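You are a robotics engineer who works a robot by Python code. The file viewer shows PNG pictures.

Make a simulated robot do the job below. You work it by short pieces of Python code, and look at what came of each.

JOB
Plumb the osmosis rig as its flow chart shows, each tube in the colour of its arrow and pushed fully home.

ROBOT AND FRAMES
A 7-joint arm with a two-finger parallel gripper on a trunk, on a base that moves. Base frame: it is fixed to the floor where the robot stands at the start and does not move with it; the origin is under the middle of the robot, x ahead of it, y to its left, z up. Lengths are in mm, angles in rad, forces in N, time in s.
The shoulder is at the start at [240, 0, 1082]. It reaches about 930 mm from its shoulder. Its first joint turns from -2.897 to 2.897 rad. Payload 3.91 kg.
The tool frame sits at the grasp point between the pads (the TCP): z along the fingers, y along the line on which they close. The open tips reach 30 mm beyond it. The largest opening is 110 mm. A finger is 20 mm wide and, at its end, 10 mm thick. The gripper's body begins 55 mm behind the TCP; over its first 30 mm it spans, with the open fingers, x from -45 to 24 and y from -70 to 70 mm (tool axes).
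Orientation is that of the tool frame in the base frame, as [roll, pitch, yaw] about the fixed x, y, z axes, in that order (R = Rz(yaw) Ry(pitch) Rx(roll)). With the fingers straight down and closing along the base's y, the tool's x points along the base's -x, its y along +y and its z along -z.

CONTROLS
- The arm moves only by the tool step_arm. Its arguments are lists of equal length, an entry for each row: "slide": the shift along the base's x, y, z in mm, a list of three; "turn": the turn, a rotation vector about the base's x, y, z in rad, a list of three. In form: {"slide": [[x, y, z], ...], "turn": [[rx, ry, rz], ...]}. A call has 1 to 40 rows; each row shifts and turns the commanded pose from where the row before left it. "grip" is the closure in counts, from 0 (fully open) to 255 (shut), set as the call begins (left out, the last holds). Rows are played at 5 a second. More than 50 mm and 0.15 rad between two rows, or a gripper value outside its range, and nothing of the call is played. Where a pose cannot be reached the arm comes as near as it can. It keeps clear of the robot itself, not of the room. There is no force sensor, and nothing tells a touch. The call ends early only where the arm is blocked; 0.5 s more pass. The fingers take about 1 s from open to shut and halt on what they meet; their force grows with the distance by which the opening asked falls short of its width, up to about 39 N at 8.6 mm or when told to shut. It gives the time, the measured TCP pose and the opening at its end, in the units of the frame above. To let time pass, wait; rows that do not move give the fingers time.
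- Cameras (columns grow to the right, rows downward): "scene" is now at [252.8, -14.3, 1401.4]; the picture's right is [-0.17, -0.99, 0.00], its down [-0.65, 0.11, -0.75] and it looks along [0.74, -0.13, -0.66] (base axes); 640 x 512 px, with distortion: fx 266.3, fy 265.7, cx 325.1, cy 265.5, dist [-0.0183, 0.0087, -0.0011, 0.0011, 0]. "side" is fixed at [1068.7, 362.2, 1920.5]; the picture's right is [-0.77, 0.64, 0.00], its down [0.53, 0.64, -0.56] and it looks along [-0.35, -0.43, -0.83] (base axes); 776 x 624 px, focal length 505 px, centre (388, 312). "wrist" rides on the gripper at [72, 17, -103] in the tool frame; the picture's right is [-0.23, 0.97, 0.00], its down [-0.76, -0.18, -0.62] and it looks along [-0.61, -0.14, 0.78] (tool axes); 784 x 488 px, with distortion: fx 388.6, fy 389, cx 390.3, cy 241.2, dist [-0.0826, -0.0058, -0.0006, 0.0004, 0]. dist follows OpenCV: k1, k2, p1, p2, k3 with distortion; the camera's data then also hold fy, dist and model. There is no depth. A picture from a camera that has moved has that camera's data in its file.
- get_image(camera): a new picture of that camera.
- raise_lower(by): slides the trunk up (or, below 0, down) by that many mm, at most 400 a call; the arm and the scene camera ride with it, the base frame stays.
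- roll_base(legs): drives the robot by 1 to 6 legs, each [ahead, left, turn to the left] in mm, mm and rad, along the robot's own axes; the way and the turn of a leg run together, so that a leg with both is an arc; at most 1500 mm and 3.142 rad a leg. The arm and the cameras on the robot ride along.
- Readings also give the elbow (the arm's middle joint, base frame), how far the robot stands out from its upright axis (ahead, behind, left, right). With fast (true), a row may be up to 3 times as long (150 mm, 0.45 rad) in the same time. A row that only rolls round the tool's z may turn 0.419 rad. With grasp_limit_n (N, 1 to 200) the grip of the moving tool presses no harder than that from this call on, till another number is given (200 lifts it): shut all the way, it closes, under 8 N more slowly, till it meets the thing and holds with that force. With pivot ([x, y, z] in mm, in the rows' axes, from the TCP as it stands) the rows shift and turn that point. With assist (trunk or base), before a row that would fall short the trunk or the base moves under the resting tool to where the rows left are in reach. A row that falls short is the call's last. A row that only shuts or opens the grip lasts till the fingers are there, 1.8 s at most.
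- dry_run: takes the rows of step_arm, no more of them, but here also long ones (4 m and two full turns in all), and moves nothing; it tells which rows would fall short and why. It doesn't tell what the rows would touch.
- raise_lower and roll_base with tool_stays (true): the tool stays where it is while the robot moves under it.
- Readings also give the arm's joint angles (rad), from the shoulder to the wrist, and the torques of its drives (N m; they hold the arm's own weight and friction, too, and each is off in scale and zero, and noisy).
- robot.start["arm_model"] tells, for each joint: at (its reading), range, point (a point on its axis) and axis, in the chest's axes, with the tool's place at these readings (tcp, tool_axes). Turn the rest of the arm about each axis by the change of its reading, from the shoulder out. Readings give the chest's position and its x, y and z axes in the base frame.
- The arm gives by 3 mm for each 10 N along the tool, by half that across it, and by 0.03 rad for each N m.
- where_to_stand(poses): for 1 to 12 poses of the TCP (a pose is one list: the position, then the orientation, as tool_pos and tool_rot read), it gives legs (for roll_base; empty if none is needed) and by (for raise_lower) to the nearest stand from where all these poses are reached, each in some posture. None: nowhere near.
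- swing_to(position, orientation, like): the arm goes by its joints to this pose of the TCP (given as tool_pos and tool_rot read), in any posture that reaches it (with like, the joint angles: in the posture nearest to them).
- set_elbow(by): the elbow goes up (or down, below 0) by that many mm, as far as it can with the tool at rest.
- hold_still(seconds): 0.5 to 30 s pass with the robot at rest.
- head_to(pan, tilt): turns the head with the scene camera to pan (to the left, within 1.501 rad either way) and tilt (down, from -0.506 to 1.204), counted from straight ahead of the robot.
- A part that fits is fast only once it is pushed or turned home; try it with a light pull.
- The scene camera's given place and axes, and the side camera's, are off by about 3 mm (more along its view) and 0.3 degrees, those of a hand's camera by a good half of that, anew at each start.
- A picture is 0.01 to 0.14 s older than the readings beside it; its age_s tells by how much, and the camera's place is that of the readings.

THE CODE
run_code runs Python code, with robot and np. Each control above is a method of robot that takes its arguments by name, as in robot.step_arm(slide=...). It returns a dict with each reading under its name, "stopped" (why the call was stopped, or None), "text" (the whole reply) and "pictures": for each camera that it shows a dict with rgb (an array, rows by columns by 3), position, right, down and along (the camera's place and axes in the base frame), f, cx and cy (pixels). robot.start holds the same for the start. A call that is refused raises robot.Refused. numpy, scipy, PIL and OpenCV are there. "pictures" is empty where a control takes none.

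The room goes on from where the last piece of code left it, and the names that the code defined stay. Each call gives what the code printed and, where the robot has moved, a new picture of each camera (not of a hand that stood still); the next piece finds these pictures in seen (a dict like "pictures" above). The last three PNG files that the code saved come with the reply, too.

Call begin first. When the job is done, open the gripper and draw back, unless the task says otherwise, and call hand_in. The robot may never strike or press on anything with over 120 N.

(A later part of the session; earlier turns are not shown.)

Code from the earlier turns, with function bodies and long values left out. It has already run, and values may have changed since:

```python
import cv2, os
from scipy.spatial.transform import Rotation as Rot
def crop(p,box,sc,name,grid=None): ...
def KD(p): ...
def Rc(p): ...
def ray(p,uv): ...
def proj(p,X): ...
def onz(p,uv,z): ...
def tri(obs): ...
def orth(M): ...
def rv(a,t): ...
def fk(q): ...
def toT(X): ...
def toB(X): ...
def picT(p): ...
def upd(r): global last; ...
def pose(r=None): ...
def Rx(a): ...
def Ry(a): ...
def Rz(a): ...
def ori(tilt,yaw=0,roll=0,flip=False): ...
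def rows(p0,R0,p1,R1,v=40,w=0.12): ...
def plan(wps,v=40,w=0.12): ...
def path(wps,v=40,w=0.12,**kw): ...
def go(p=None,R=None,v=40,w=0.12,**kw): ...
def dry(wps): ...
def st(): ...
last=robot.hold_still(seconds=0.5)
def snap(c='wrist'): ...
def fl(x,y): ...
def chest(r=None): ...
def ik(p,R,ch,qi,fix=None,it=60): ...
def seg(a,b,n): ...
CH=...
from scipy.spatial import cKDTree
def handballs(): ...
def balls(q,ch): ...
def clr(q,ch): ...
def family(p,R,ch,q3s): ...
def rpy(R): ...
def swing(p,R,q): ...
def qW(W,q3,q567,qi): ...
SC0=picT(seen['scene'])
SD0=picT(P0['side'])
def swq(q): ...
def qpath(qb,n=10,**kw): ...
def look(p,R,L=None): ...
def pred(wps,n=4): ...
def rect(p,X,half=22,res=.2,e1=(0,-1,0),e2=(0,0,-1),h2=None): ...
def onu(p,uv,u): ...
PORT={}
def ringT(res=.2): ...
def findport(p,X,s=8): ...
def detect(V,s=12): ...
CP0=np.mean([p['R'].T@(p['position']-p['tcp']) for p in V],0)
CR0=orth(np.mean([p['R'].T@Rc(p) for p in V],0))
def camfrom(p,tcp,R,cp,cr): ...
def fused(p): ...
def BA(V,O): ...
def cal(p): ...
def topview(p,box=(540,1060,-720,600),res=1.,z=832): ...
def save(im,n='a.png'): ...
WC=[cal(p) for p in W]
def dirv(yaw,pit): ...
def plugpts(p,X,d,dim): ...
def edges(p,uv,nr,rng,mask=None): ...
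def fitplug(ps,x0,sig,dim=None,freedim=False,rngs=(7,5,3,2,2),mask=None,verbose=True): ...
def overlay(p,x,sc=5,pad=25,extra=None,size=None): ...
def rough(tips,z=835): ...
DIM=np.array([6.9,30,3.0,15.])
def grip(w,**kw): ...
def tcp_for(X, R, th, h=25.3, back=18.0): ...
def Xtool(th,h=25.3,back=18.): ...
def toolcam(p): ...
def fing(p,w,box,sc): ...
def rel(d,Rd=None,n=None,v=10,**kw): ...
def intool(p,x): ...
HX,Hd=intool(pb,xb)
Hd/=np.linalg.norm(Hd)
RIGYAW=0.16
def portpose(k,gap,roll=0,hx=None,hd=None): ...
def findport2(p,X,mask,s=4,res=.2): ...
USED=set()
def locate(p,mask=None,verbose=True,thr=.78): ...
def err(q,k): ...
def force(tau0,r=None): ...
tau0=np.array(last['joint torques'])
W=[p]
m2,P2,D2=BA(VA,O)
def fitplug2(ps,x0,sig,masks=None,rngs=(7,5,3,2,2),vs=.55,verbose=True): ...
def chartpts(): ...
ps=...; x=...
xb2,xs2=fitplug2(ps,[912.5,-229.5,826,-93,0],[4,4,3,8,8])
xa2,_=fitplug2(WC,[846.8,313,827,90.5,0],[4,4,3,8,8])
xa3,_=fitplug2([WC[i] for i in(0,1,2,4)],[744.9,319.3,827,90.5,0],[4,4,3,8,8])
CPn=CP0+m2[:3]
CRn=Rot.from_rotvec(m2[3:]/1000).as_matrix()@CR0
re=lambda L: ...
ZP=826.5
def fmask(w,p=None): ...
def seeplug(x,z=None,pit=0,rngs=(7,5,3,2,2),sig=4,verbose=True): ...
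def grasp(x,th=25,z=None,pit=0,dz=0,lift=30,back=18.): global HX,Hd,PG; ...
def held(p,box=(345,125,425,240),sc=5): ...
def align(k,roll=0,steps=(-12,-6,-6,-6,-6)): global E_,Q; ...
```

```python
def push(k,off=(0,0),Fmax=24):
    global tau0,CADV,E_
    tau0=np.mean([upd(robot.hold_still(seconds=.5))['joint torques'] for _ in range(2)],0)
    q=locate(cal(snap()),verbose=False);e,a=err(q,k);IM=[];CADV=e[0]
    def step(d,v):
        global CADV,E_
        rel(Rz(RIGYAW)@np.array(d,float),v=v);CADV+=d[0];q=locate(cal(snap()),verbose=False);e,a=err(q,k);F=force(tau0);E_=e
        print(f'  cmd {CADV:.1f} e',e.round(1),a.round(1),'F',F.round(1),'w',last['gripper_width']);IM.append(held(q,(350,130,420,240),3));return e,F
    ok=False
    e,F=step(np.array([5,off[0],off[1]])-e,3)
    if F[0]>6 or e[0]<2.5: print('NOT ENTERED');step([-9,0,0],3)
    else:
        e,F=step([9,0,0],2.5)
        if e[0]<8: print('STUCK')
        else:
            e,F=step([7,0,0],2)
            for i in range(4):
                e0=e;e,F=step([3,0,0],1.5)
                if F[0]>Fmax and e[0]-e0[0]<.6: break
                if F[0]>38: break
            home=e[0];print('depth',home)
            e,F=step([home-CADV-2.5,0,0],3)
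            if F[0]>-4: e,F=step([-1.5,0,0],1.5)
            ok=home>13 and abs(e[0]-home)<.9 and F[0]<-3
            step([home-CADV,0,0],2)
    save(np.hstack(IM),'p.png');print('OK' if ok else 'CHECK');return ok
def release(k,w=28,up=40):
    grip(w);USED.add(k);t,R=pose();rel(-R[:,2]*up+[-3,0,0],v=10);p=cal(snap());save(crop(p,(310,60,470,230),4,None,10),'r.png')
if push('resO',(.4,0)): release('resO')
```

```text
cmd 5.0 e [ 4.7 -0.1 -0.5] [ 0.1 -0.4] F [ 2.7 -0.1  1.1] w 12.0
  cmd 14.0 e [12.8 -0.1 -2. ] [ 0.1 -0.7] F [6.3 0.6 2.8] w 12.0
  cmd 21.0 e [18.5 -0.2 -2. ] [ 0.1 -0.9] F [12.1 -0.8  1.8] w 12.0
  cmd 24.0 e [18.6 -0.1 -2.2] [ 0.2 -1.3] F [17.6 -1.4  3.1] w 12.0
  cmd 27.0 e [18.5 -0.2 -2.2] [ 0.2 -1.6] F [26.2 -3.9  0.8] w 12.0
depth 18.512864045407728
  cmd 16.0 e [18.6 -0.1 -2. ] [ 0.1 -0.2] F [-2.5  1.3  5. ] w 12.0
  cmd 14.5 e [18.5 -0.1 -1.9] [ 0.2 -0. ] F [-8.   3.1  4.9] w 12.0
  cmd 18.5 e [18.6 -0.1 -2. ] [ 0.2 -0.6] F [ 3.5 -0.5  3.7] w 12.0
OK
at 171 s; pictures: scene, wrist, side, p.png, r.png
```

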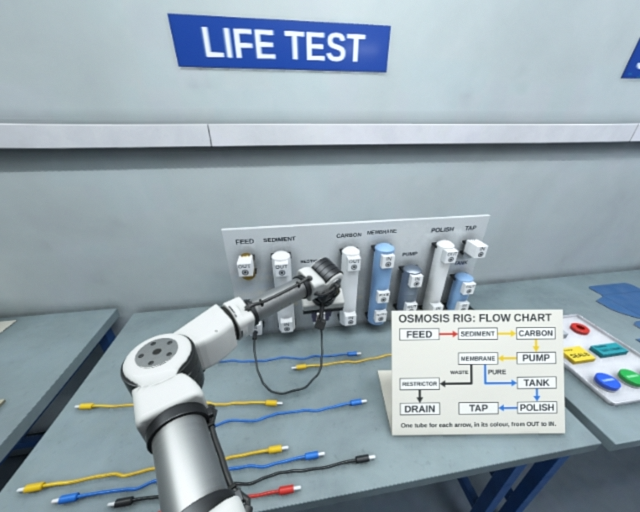

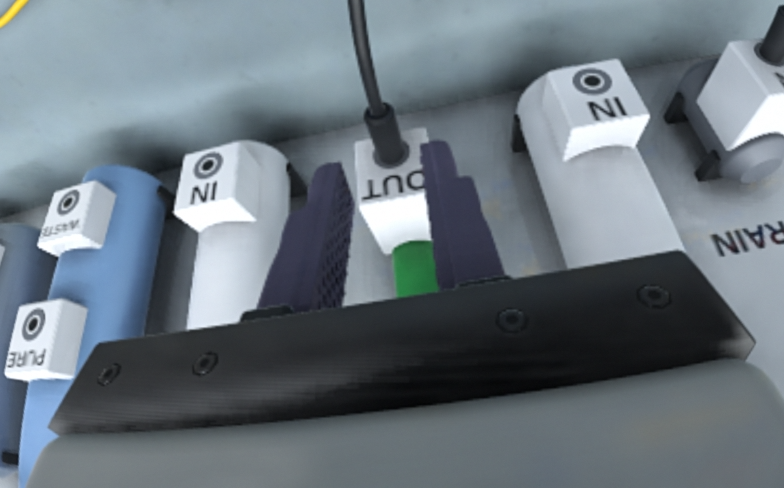

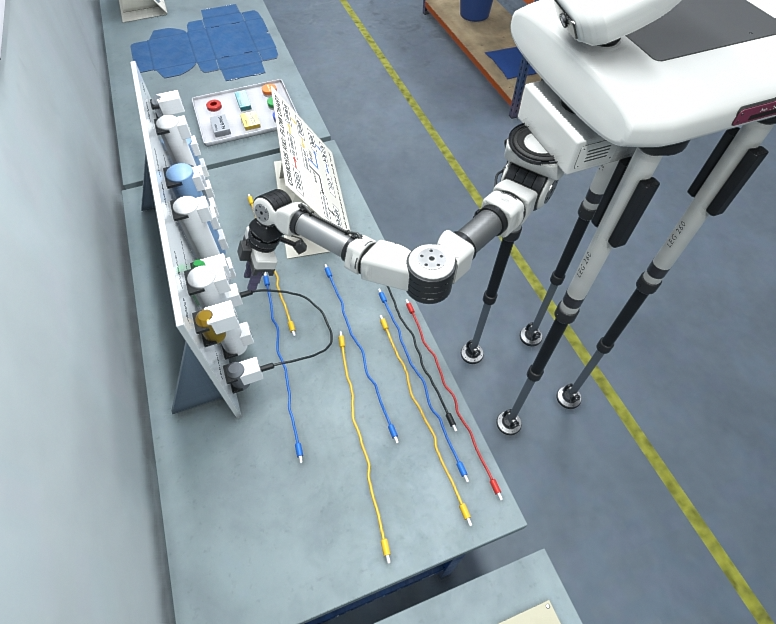

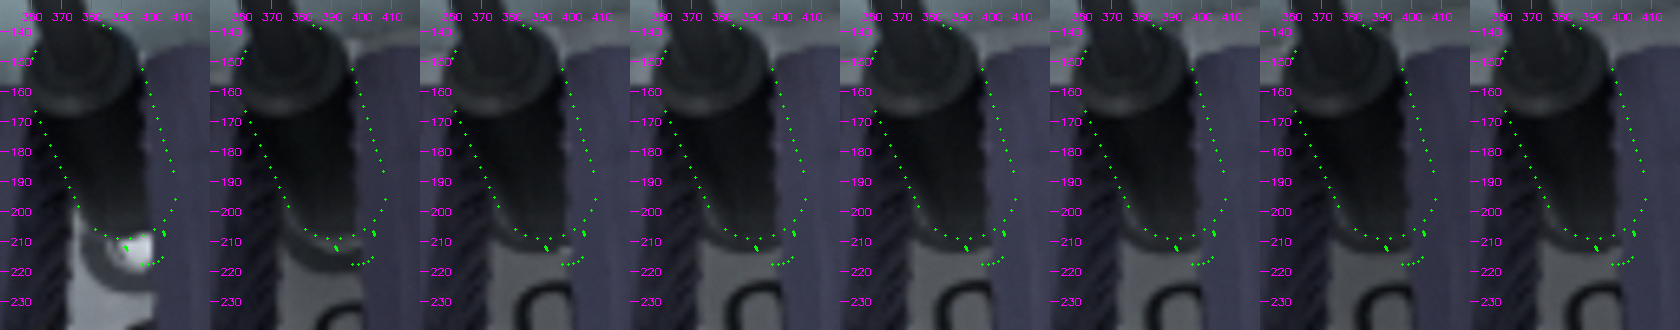

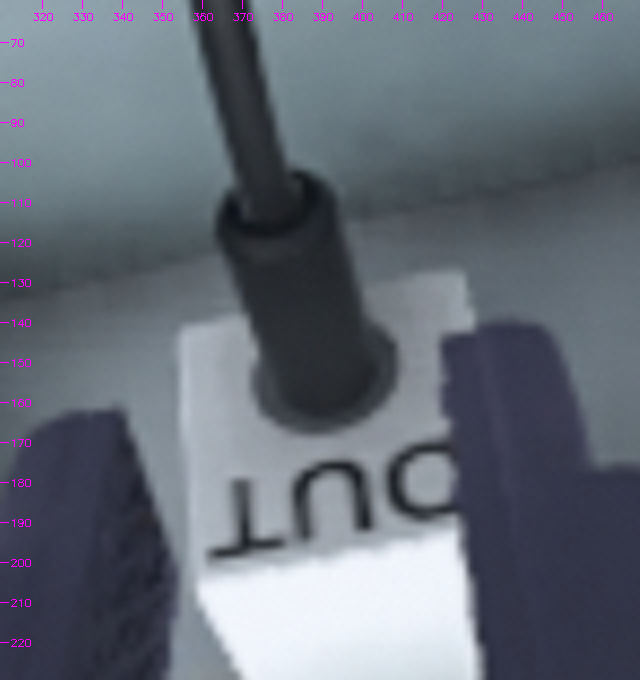

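```python
ZP=827.2
def best(t,R,cus=(200,260,320),cvs=(-400,-200,0,200),q3s=(1.6,2.0,2.4),top=4,cz=1158):
    out=[]
    for cu in cus:
        for cv in cvs:
            ch=(np.array([cu,cv,cz],float),np.eye(3))
            for q3 in q3s:
                az=np.arctan2(t[1]-cv,t[0]-cu-100)
                for q7 in(-1.5,1.):
                    q=ik(t,R,ch,[-az-.6,1.7,q3,1.5,-1.5,-1.2,q7],2,40)
                    if q is not None and q[5]<0: out.append((clr(q,ch),cu,cv,q));break
    out.sort(key=lambda o:-o[0][0])
    for c,cu,cv,q in out[:top]: print('   ',np.round(c),cu,cv,q.round(2))
    return out
for n,(X,th,yaw) in dict(B1trail=((860,-210,827),23,90),B1trail2=((880,-230,827),23,90),B1trail3=((840,-200,827),23,115),B3trail=((870,-240,827),5,90),Ya_right=((885,-545,827),23,-90),Blue_b=((747,-200,827),23,-90)).items():
    R=ori(th,yaw);print(n);best(tcp_for(X,R,th),R,top=3)
for k,roll in [('tanI',0),('tanO',0),('polI',0),('pumO',0),('pumO',-15),('memP',0),('memP',-35),('memW',-50)]:
    t,R=portpose(k,27,roll,Xtool(23),np.array([-np.cos(.4),0,np.sin(.4)]));print(k,roll);best(t,R,top=3)
```

```text
B1trail
    [25. 13.] 320 0 [-0.2   1.29  1.6   1.59 -1.22 -1.94 -2.96]
    [23. 13.] 320 200 [ 0.45  1.4   1.6   0.83 -1.35 -1.82 -2.85]
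    [23. 13.] 260 0 [-0.14  1.34  1.6   1.37 -1.22 -1.88 -2.8 ]
B1trail2
    [38. 34.] 320 0 [-0.12  1.32  1.6   1.47 -1.24 -1.91 -2.92]
    [33. 34.] 320 -200 [-0.67  1.21  1.6   1.83 -1.04 -2.   -2.69]
    [32. 34.] 320 0 [-0.04  1.67  2.    1.47 -1.65 -1.55 -2.96]
B1trail3
    [50. 54.] 320 0 [-0.23  1.3   1.6   1.55 -1.39 -1.93  2.93]
    [44. 54.] 320 0 [-0.14  1.69  2.    1.55 -1.79 -1.54  2.94]
    [34. 55.] 260 -200 [-0.66  1.28  1.6   1.63 -1.22 -1.95 -2.97]
B3trail
    [31. 27.] 260 0 [-0.24  1.37  1.6   1.44 -1.34 -1.6  -2.78]
    [31. 27.] 320 0 [-0.2   1.74  2.    1.66 -1.7  -1.22 -2.97]
    [31. 27.] 320 200 [ 0.29  1.41  1.6   1.02 -1.43 -1.55 -2.9 ]
Ya_right
    [37. 73.] 320 -200 [-0.06  2.    2.4   1.67 -2.43 -0.43  0.67]
    [31. 73.] 320 -400 [-0.51  2.07  2.4   1.88 -2.55 -0.43  1.1 ]
    [18. 73.] 260 -200 [-0.04  1.92  2.4   1.44 -2.56 -0.56  0.86]
Blue_b
    [119.  63.] 320 -200 [-1.38  1.7   2.    2.28 -1.7  -0.86  0.82]
    [119.  63.] 260 -200 [-1.23  1.73  2.    2.1  -1.84 -0.84  0.91]
    [119.  63.] 200 0 [-0.67  1.73  2.    1.92 -1.78 -0.75  0.48]
tanI 0
    [65. 43.] 320 -400 [-0.32  1.94  2.    1.84 -1.4  -1.05 -1.6 ]
    [63. 43.] 320 -200 [ 0.36  2.01  2.4   1.32 -1.85 -0.93 -1.53]
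    [61. 43.] 260 -400 [-0.07  2.14  2.4   1.63 -1.77 -0.72 -1.4 ]
tanO 0
    [101.  56.] 320 -200 [ 0.2   1.96  2.    1.32 -1.65 -1.23 -1.49]
    [101.  56.] 320 -200 [ 0.36  2.16  2.4   1.32 -2.01 -0.99 -1.42]
    [101.  56.] 260 -200 [ 0.37  2.04  2.4   1.07 -2.04 -1.04 -1.24]
polI 0
    [48. 39.] 320 -200 [-0.07  1.88  2.    1.63 -1.44 -1.13 -1.62]
    [48. 39.] 320 -200 [ 0.14  2.14  2.4   1.63 -1.76 -0.8  -1.6 ]
    [46. 39.] 320 -400 [-0.57  1.99  2.    1.98 -1.36 -0.96 -1.51]
pumO 0
    [37. 15.] 320 0 [ 0.2   1.84  2.    1.32 -1.53 -1.2  -1.55]
    [37. 15.] 260 -200 [-0.28  1.93  2.    1.64 -1.5  -1.04 -1.4 ]
    [37. 15.] 320 -400 [-0.82  2.09  2.    2.06 -1.43 -0.83 -1.32]
pumO -15
    [25. 11.] 320 0 [ 0.05  1.87  2.    1.51 -1.47 -0.92 -1.71]
    [25. 11.] 260 0 [ 0.24  2.02  2.4   1.28 -1.95 -0.66 -1.42]
    [25. 11.] 200 -200 [-0.16  2.1   2.4   1.48 -2.08 -0.5  -1.08]
memP 0
    [64. 12.] 320 0 [-0.17  1.7   1.6   1.64 -1.3  -1.5  -1.49]
    [64. 12.] 200 -400 [-0.84  2.06  2.    1.58 -1.82 -0.86 -0.68]
    [64. 12.] 260 0 [-0.05  1.99  2.    1.43 -1.66 -1.13 -1.36]
memP -35
    [50. 15.] 200 -400 [-1.07  1.59  1.6   1.46 -2.02 -0.95 -0.38]
    [50. 15.] 320 -400 [-1.38  1.6   1.6   1.92 -1.93 -0.88 -0.54]
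    [50. 15.] 200 200 [ 0.35  1.9   2.4   0.87 -2.41 -0.52 -1.05]
memW -50
    [75. 54.] 260 200 [ 0.22  1.85  2.4   1.27 -0.66 -0.07 -2.85]
    [75. 54.] 320 200 [ 0.02  1.67  2.    1.5  -0.8  -0.41 -2.37]
    [75. 54.] 260 0 [-0.45  1.7   2.    1.69 -1.15 -0.23 -1.82]
at 171 s; pictures: none, as the robot has not moved
```

```python
SC1=snap('scene')
path([((880,-110,1080),ori(25,0)),((760,-20,1230),ori(25,0))]);st()
upd(robot.roll_base(legs=[[110,-190,0]]));st()
C=[]
for t,R in [((850,-200,1260),ori(5,-30)),((830,-330,1260),ori(0,-60)),((800,-520,1250),ori(5,-70))]:
    go(t,R);upd(robot.hold_still(seconds=.5));st();C.append(cal(snap()))
ims=[]
for p in C:
    im=p['rgb'].copy()
    for X in seg(CH['TL'],CH['TR'],15):
        c=(X-p['position'])@Rc(p)
        if c[2]>20 and np.hypot(c[0],c[1])<1.3*c[2]: cv2.circle(im,tuple(np.round(proj(p,X)).astype(int)),2,(255,0,255),-1)
    ims.append(im)
save(np.vstack(ims))
```

```text
t 173.1 tcp [ 760.8  -20.6 1231. ] z [ 0.426  0.004 -0.905] y [-0.001  1.     0.004] w 28.2 
 q [-1.059, 1.894, 1.033, 1.967, -1.71, -1.684, -1.004] elbow [ 492.  260. 1282.] chest [ 200.  -16. 1150.]
t 175.2 tcp [ 870.5 -208.  1231.5] z [ 0.425  0.005 -0.905] y [-0.     1.     0.006] w 28.2 
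 q [-1.058, 1.895, 1.033, 1.963, -1.71, -1.686, -1.004] elbow [ 599.   74. 1285.] chest [ 309. -203. 1151.]
t 177.9 tcp [ 851.1 -198.3 1260.6] z [ 0.076 -0.043 -0.996] y [0.496 0.869 0.001] w 28.2 
 q [-0.972, 1.941, 1.04, 1.696, -2.014, -1.927, -0.407] elbow [ 622.   49. 1297.] chest [ 310. -202. 1152.]
t 179.9 tcp [ 830.5 -330.9 1260.9] z [-0.002  0.001 -1.   ] y [ 0.868  0.496 -0.001] w 28.2 
 q [-0.639, 1.979, 1.089, 1.649, -2.058, -1.977, -0.169] elbow [ 689.  -38. 1309.] chest [ 310. -202. 1152.]
t 181.8 tcp [ 798.9 -518.9 1249.4] z [ 0.034 -0.086 -0.996] y [0.939 0.345 0.003] w 28.2 
 q [-0.211, 2.025, 1.222, 1.517, -2.007, -1.819, -0.244] elbow [ 728. -171. 1322.] chest [ 309. -203. 1151.]
at 182 s; pictures: scene, wrist, side, a.png
```

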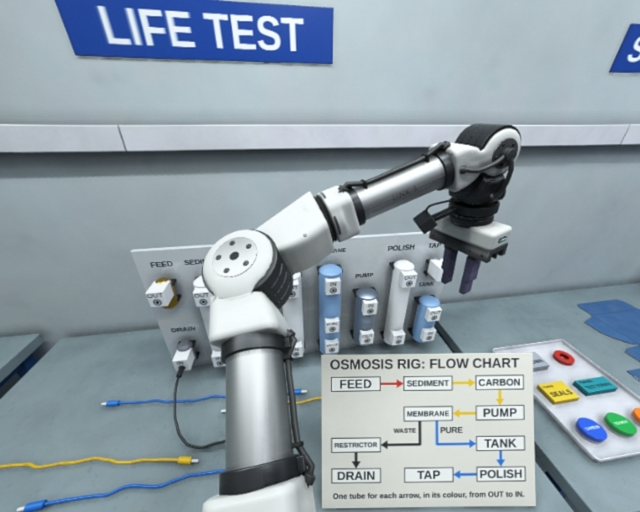

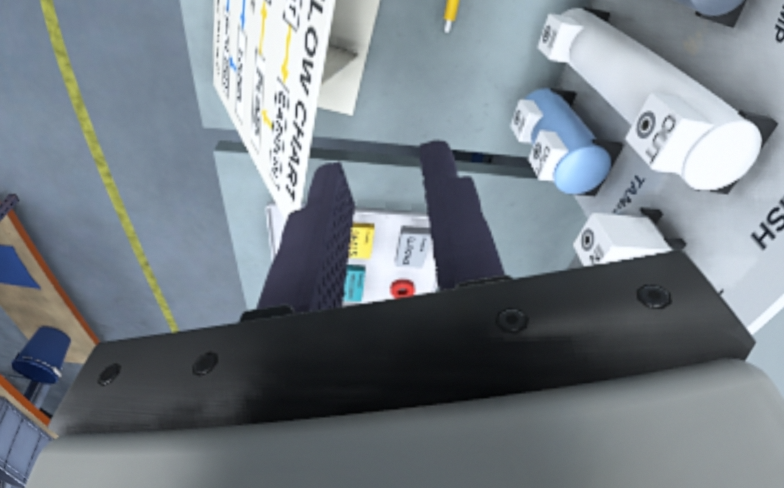

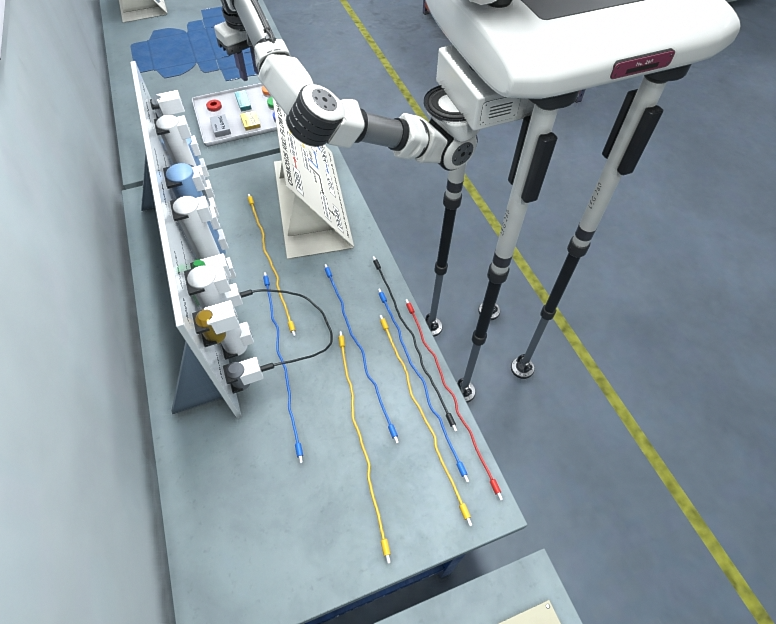

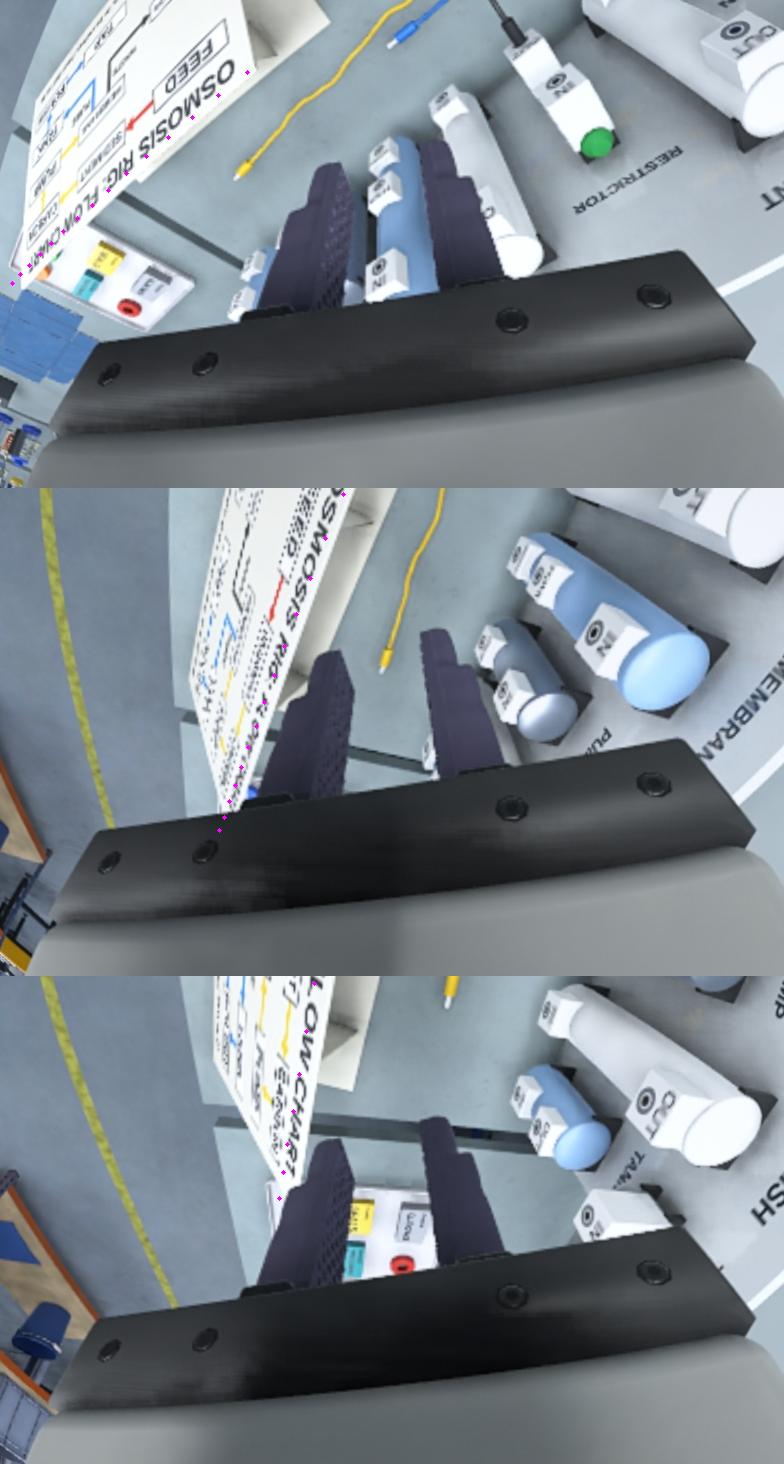

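```python
SC2=picT(seen['scene'])
A=[crop(C[0],(230,50,280,100),6,None,10),crop(C[0],(0,265,50,315),6,None,10),crop(SC2,(300,330,350,380),6,None,10),crop(SC2,(505,330,555,380),6,None,10)]
B=[crop(SC0,(365,270,415,320),6,None,10),crop(SC0,(525,270,575,320),6,None,10),crop(SD0,(260,155,310,205),6,None,10),crop(SD0,(250,65,300,115),6,None,10)]
save(np.vstack([np.hstack(A),np.hstack(B)]))
```

```text
at 182 s; pictures: a.png
```

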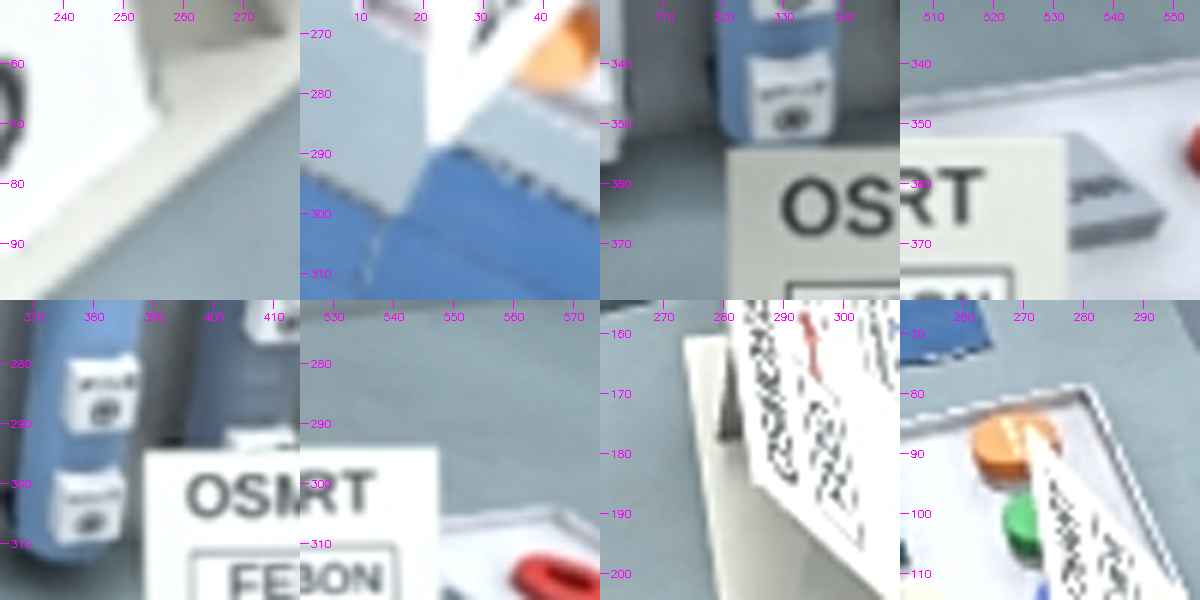

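```python
TL=tri([(C[0],(256.5,69)),(SC2,(320.3,354)),(SC0,(388.3,294.5)),(SD0,(284.5,184.5))]);TR=tri([(C[0],(21,290)),(SC2,(532.3,352)),(SC0,(547.5,294)),(SD0,(270.5,84.5))])
print(TL,TR,sep='\n');CH['TL']=TL[0];CH['TR']=TR[0];CT=cKDTree(chartpts())
CHART0=dict(SC2=SC2)
def rigclr(q,ch):
    B=balls(q,ch);du=np.where(B[:,2]-B[:,3]>1160,1056,982)-B[:,0]
    dz=np.maximum(B[:,2]-1225,0);dv=np.maximum(np.maximum(B[:,1]-150,-685-B[:,1]),0)
    return (np.sqrt(np.maximum(du,0)**2+dz**2+dv**2)-B[:,3]).min()
def elbow_up(by=150):
    r=robot.set_elbow(by=by);upd(r);return r
def now(): 
    q=np.array(last['joint angles']);return np.r_[clr(q,chest()),rigclr(q,chest())]
def creep(p1,R1=None,step=45,wstep=.3,amin=22,hmin=8,up=45,v=22,quiet=False):
    for it in range(40):
        p,R=pose();R1=R if R1 is None else R1;d=np.array(p1,float)-p;a=Rot.from_matrix(R1@R.T).as_rotvec()
        n=max(1,int(np.ceil(max(np.linalg.norm(d)/step,np.linalg.norm(a)/wstep)-.05)))
        pp=p+d/n;RR=Rot.from_rotvec(a/n).as_matrix()@R
        def pr():
            q=np.array(last['joint angles']);ch=chest();L=[x for x in(ik(pp,RR,ch,q),ik(pp,RR,ch,q,2)) if x is not None]
            if not L: return np.array([-99,-99,-99.])
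            return np.min([np.r_[clr(x,ch),rigclr(x,ch)] for x in L],0)
        c=pr()
        if c[0]<up and last['joint angles'][1]<2.1 and last['joint angles'][2]<2.45:
            c0=c;elbow_up(80);c=pr()
        if c[0]<amin or c[1]<hmin or c[2]<-8: print('creep halts',pp.round(),c.round());st();return False
        r=go(pp,RR,v=v,w=.1)
        if r.get('stopped'): return False
        if not quiet: print('  ',pose()[0].round(),now().round(),last['joint angles'])
        if n==1: return True
best(tcp_for((885,-545,827),ori(10,-90),10),ori(10,-90),cus=(310,),cvs=(-400,-300,-200,0));
```

```text
(array([ 799.91 , -264.825, 1091.342]), [array([ 0.2, -2.7]), array([-0.3, -0.3]), array([ 0.8, -0.1]), array([-0.4,  0.2])])
(array([ 736.89 , -675.613, 1092.356]), [array([-2.6,  0.2]), array([-0.4,  0.3]), array([ 0.5, -0.2]), array([-0.7,  0.8])])
    [46. 66.] 310 -300 [-0.17  2.05  2.4   1.73 -2.24 -0.62  0.56]
    [43. 66.] 310 -400 [-0.39  2.08  2.4   1.83 -2.23 -0.59  0.72]
    [43. 66.] 310 -200 [ 0.05  1.98  2.4   1.54 -2.27 -0.69  0.47]
    [19. 66.] 310 -200 [-0.15  1.72  2.    1.54 -1.79 -0.98  0.28]
at 182 s; pictures: none, as the robot has not moved
```

```python
grip(26)
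R=ori(10,-90);t=tcp_for((887,-549,ZP),R,10)
go((880,t[1],1150),R);elbow_up(100);st()
creep(t+[0,0,35],R)
p,x=seeplug([887,-549,ZP,-90],sig=6,rngs=(12,8,5,3,2));save(overlay(p,x,5))
```

```text
t 185.2 tcp [ 880.  -529.8 1149.9] z [-0.002 -0.167 -0.986] y [ 1.    -0.001 -0.002] w 26.5 
 q [-0.218, 2.143, 1.695, 1.435, -2.224, -1.386, 0.403] elbow [ 717. -175. 1341.] chest [ 309. -203. 1151.]
   [ 881. -531. 1106.] [171.  84.  27.] [-0.234, 2.014, 1.641, 1.494, -2.077, -1.381, 0.335]
   [ 883. -529. 1062.] [125.  57.  26.] [-0.243, 1.868, 1.587, 1.536, -1.918, -1.401, 0.283]
   [ 884. -529. 1018.] [94. 47. 24.] [-0.244, 1.801, 1.628, 1.562, -1.85, -1.353, 0.267]
   [ 885. -529.  974.] [67. 56. 23.] [-0.239, 1.754, 1.684, 1.576, -1.801, -1.293, 0.262]
   [ 886. -531.  931.] [72. 69. 22.] [-0.168, 1.895, 1.969, 1.573, -1.979, -1.03, 0.321]
   [ 887. -526.  887.] [57. 69. 20.] [-0.033, 2.009, 2.274, 1.564, -2.215, -0.791, 0.44]
fit [ 888.84 -548.35  827.2   -89.69   -0.  ] +- [0.1 0.2 0.  0.4 0. ] med px 0.25
at 192 s; pictures: scene, wrist, side, a.png
```

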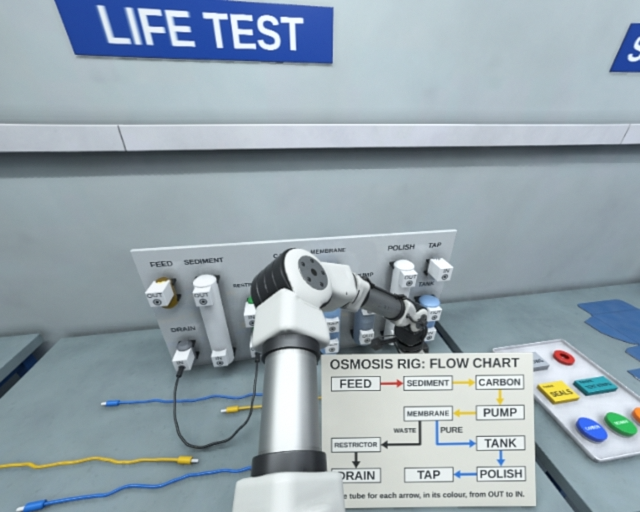

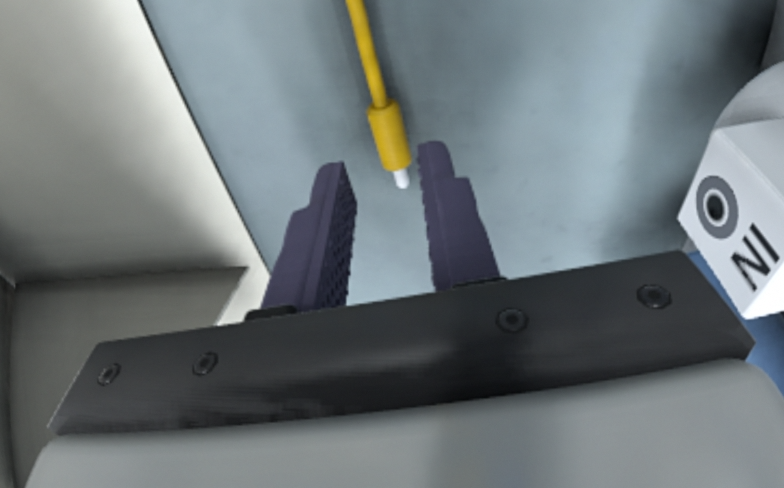

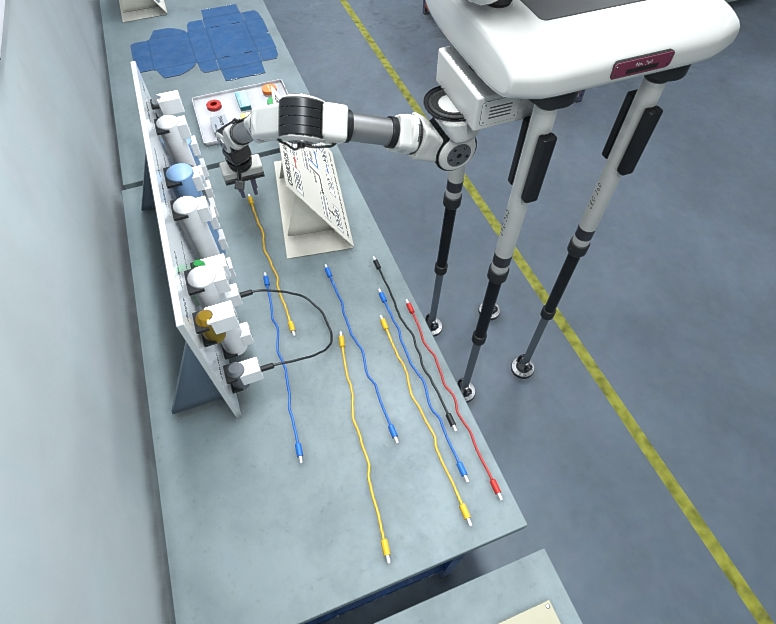

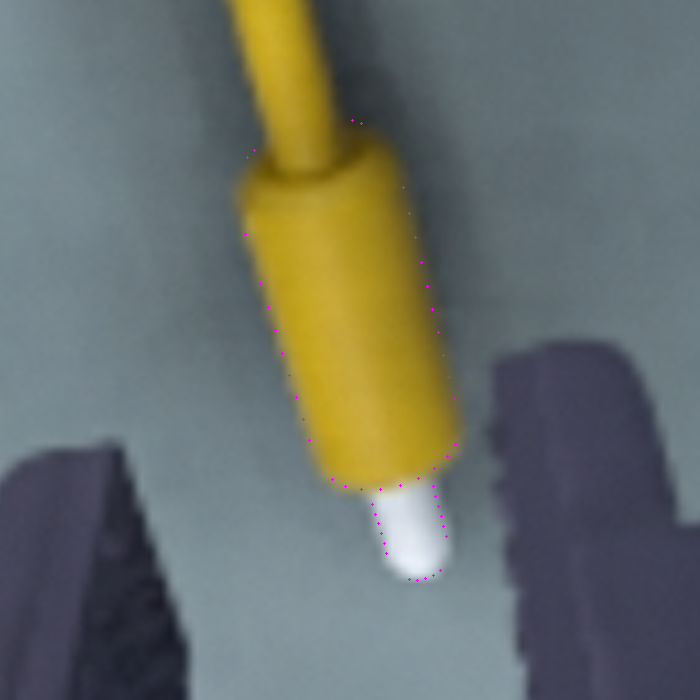

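```python
elbow_up(40);print(now())
grasp(x,th=10,dz=1);print(now())
creep((880,-640,930),R,quiet=True);print(now())
path([((880,-640,1100),R),((880,-560,1290),R)],v=30);upd(robot.hold_still(seconds=1));st()
```

```text
[57.752 66.183 22.9  ]
fit [ 888.9  -547.98  827.2   -89.51   -0.  ] +- [0.1 0.2 0.  0.4 0. ] med px 0.27
fit [ 888.86 -547.73  827.2   -89.65   -0.  ] +- [0.1 0.2 0.  0.3 0. ] med px 0.3
fit [ 887.58 -548.37  827.2   -90.     -0.  ] +- [0.1 0.2 0.  0.3 0. ] med px 0.24
in tool [-14.972   0.037  30.301] [-0.984 -0.008  0.18 ] tcp [ 887.486 -528.184  854.312]
width 12.5
[56.1   67.078 21.71 ]
[75.429 50.157 27.477]
t 203.8 tcp [ 880.2 -560.2 1287.2] z [-0.001 -0.169 -0.986] y [ 1.    -0.005 -0.001] w 12.5 
 q [0.005, 2.087, 1.389, 1.019, -2.021, -1.82, 0.396] elbow [ 719. -241. 1336.] chest [ 310. -203. 1152.]
at 204 s; pictures: scene, wrist, side, g.png
```

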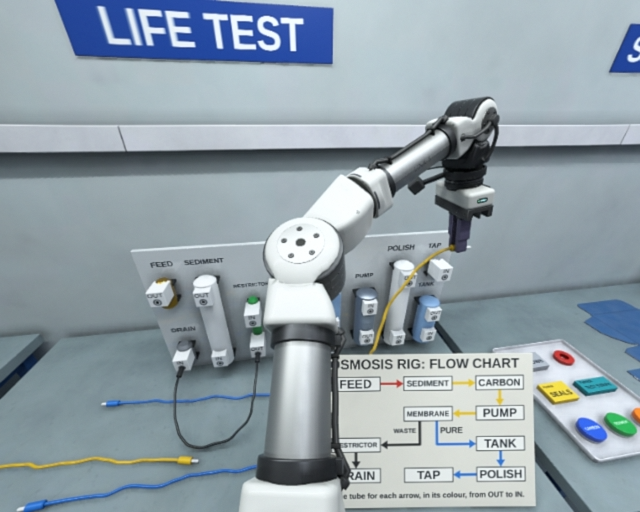

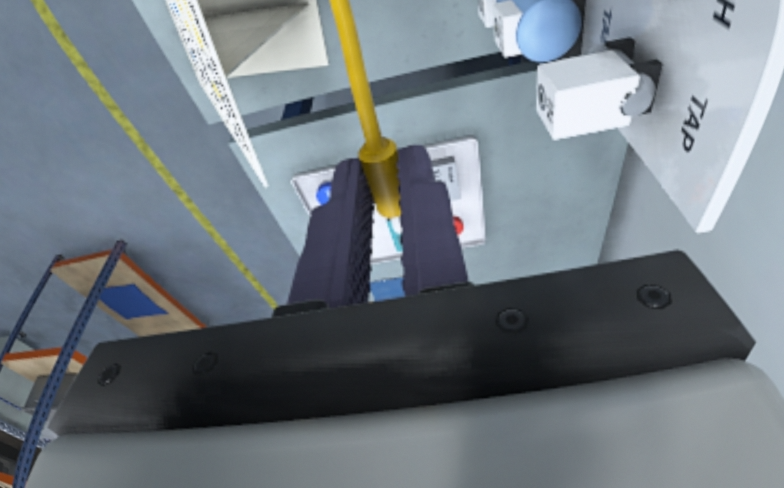

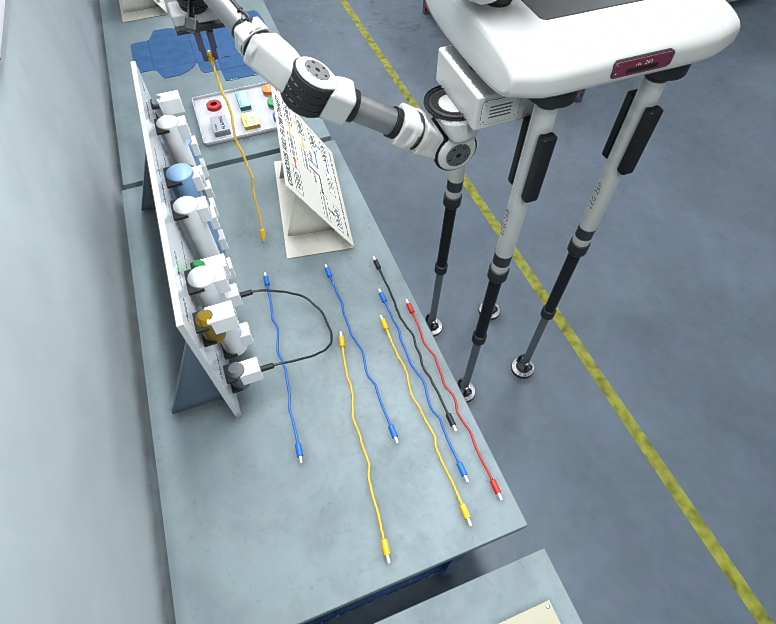

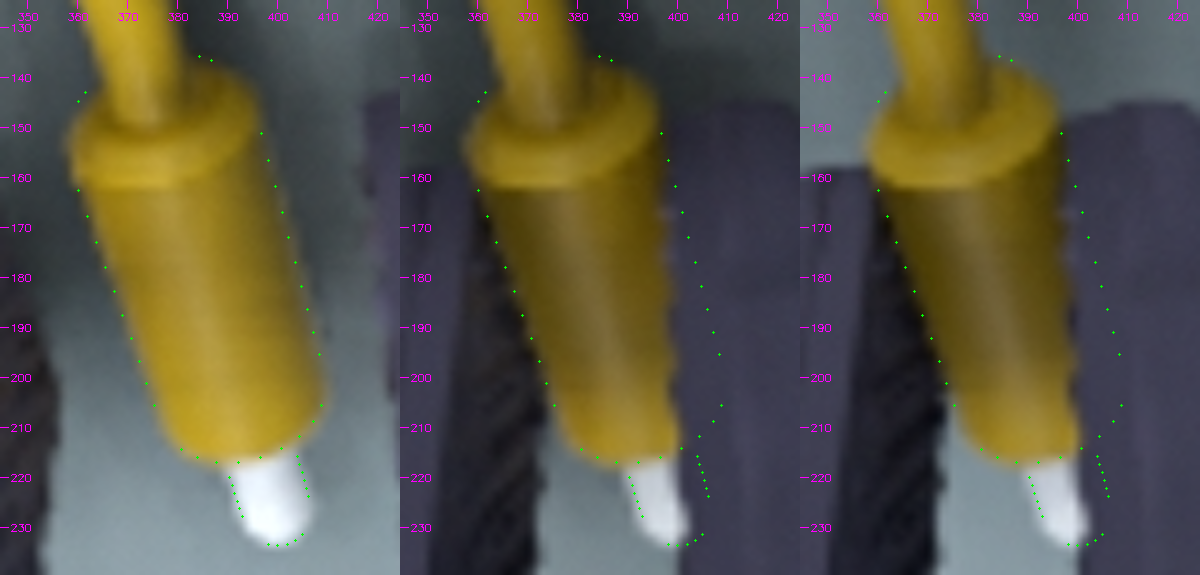

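```python
print(onu(SD0,(263,240),882))
Rr=ori(0,-90,40)
wp=[((880,-520,1330),Rr),((860,-390,1330),Rr),((760,-340,1330),Rr),((710,0,1330),Rr),((705,130,1320),Rr)]
pred(wp);print(dry(wp))
```

```text
[ 882.    -482.097  703.486]
pred [ 880. -520. 1330.] [-0.19  2.16  1.25  1.51 -1.46 -1.77  0.23] [215. 239.]
pred [ 860. -390. 1330.] [-0.59  2.09  1.    1.82 -1.53 -1.79  0.27] [240. 237.]
pred [ 760. -340. 1330.] [-0.77  2.05  0.75  2.09 -1.71 -1.91  0.13] [283. 239.]
pred [ 710.    0. 1330.] [-1.78  1.73  0.6   2.08 -1.93 -1.67  1.07] [311. 269.]
pred [ 705.  130. 1320.] [-1.76  1.57  0.6   1.83 -1.76 -1.81  1.4 ] [314. 391.]
every row is in reach
at 204 s; pictures: scene, wrist, side
```

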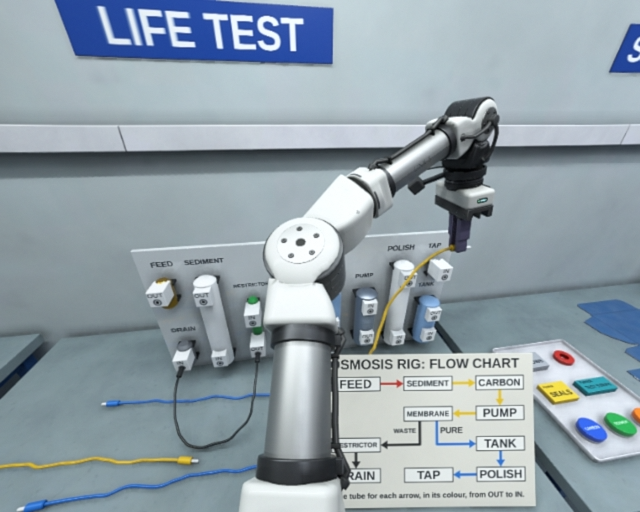

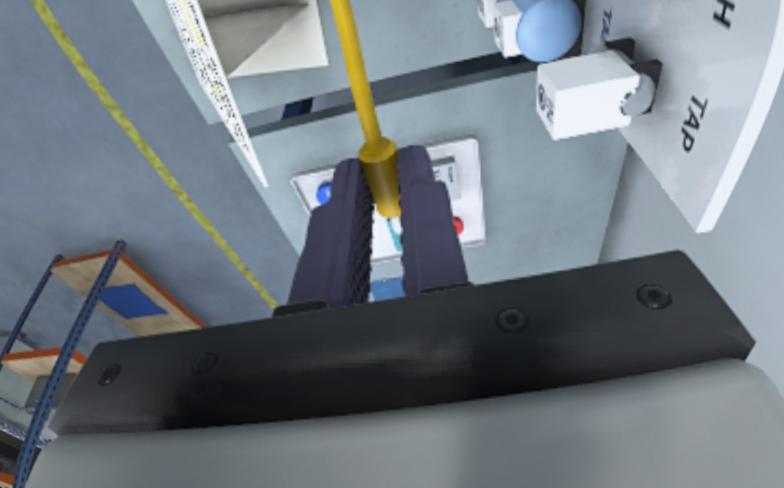

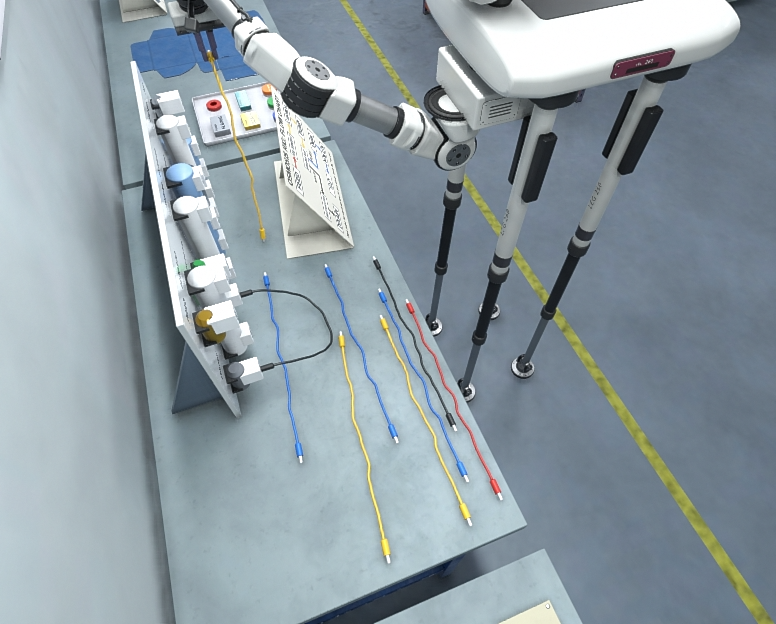

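```python
path([((880,-520,1340),Rr),((860,-390,1340),Rr)],v=25);upd(robot.hold_still(seconds=1));st()
upd(robot.roll_base(legs=[[-150,190,0]]));st()
upd(robot.hold_still(seconds=2))
```

```text
t 207.9 tcp [ 858.1 -389.4 1340.8] z [ 0.643  0.001 -0.766] y [0.766 0.005 0.643] w 12.5 
 q [-0.546, 2.047, 0.956, 1.791, -1.492, -1.869, 0.286] elbow [ 692.  -71. 1336.] chest [ 310. -203. 1150.]
t 210.2 tcp [ 710.8 -200.6 1340. ] z [ 0.64  -0.    -0.768] y [0.768 0.003 0.64 ] w 12.5 
 q [-0.545, 2.047, 0.956, 1.791, -1.492, -1.869, 0.286] elbow [ 544.  120. 1333.] chest [ 162.  -14. 1150.]
at 212 s; pictures: scene, wrist, side
```

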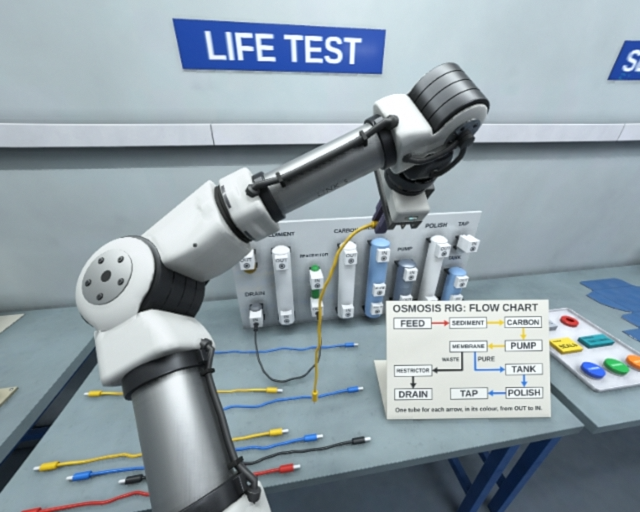

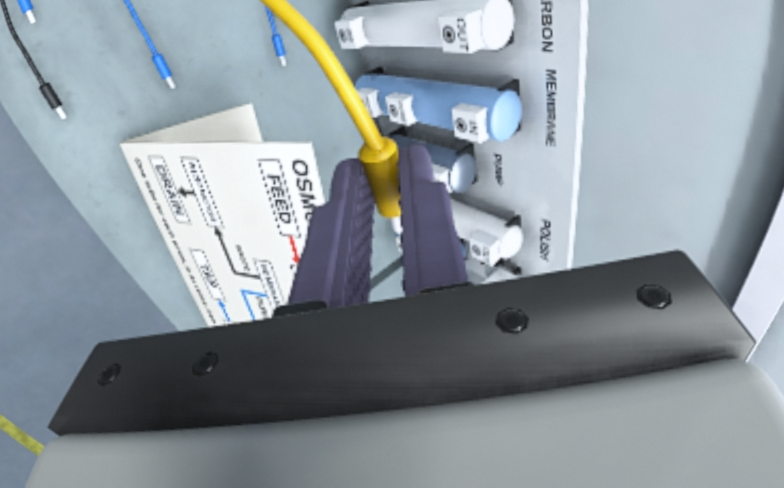

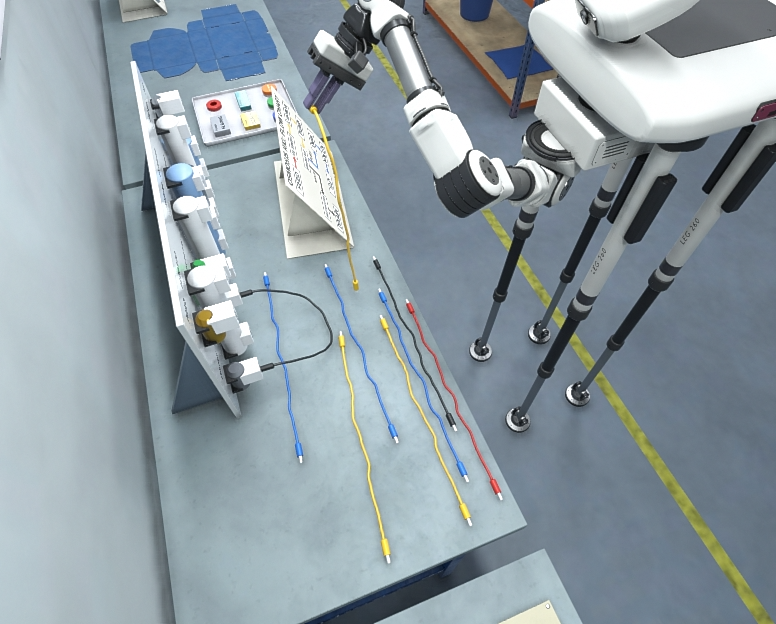

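```python
e_=tri([(picT(seen['scene']),(315,403)),(SD0,(356,291))]);print(e_);off=e_[0]-pose()[0];print(off)
Rp=ori(10,-90)
u0=705-off[0]*.5;v0=410-off[1];z0=822-off[2]
wp=[((u0,v0,z0+30),Rr),((u0,v0-5,z0),Rr),((705,v0-60,z0-40),ori(5,-90,30)),((705,30,1130),ori(10,-90,15)),((705,-70,970),Rp),((705,-105,890),Rp),((705,-112,856),Rp,10)]
print(dry(wp))
path(wp[:1],v=25);upd(robot.hold_still(seconds=1.5));path(wp[1:],v=22);st()
```

```text
(array([699.168, -67.422, 867.024]), [array([-0.1,  0.1]), array([-0.1, -0.1])])
[  -9.155  133.094 -472.976]
every row is in reach
t 227.8 tcp [ 703.8 -114.3  856.1] z [ 0.007 -0.177 -0.984] y [ 1.    -0.001  0.007] w 12.5 
 q [-0.88, 1.302, 1.639, 1.972, -1.372, -1.454, 0.473] elbow [ 510.  226. 1050.] chest [ 161.  -13. 1151.]
at 228 s; pictures: scene, wrist, side
```

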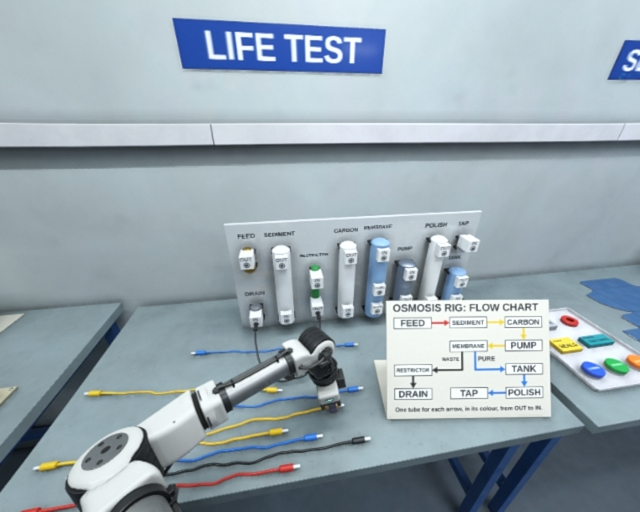

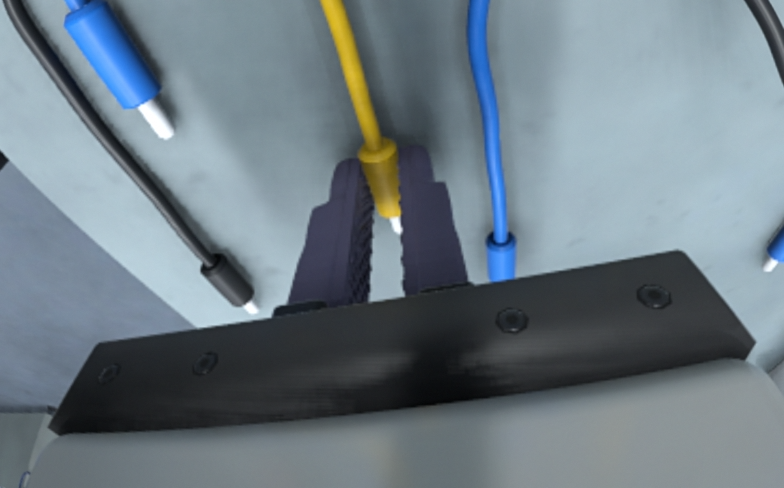

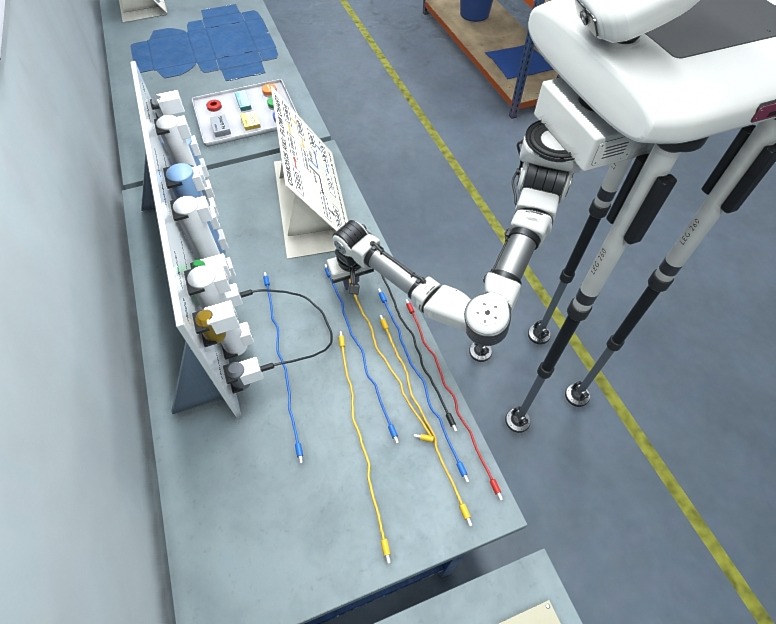

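```python
grip(26);rel((0,0,60),v=15);go((700,-60,1000),ori(10,-90));upd(robot.hold_still(seconds=1))
s=snap('side');save(topview(s,(560,880,150,560),.4,824))
```

```text
at 232 s; pictures: scene, wrist, side, a.png
```

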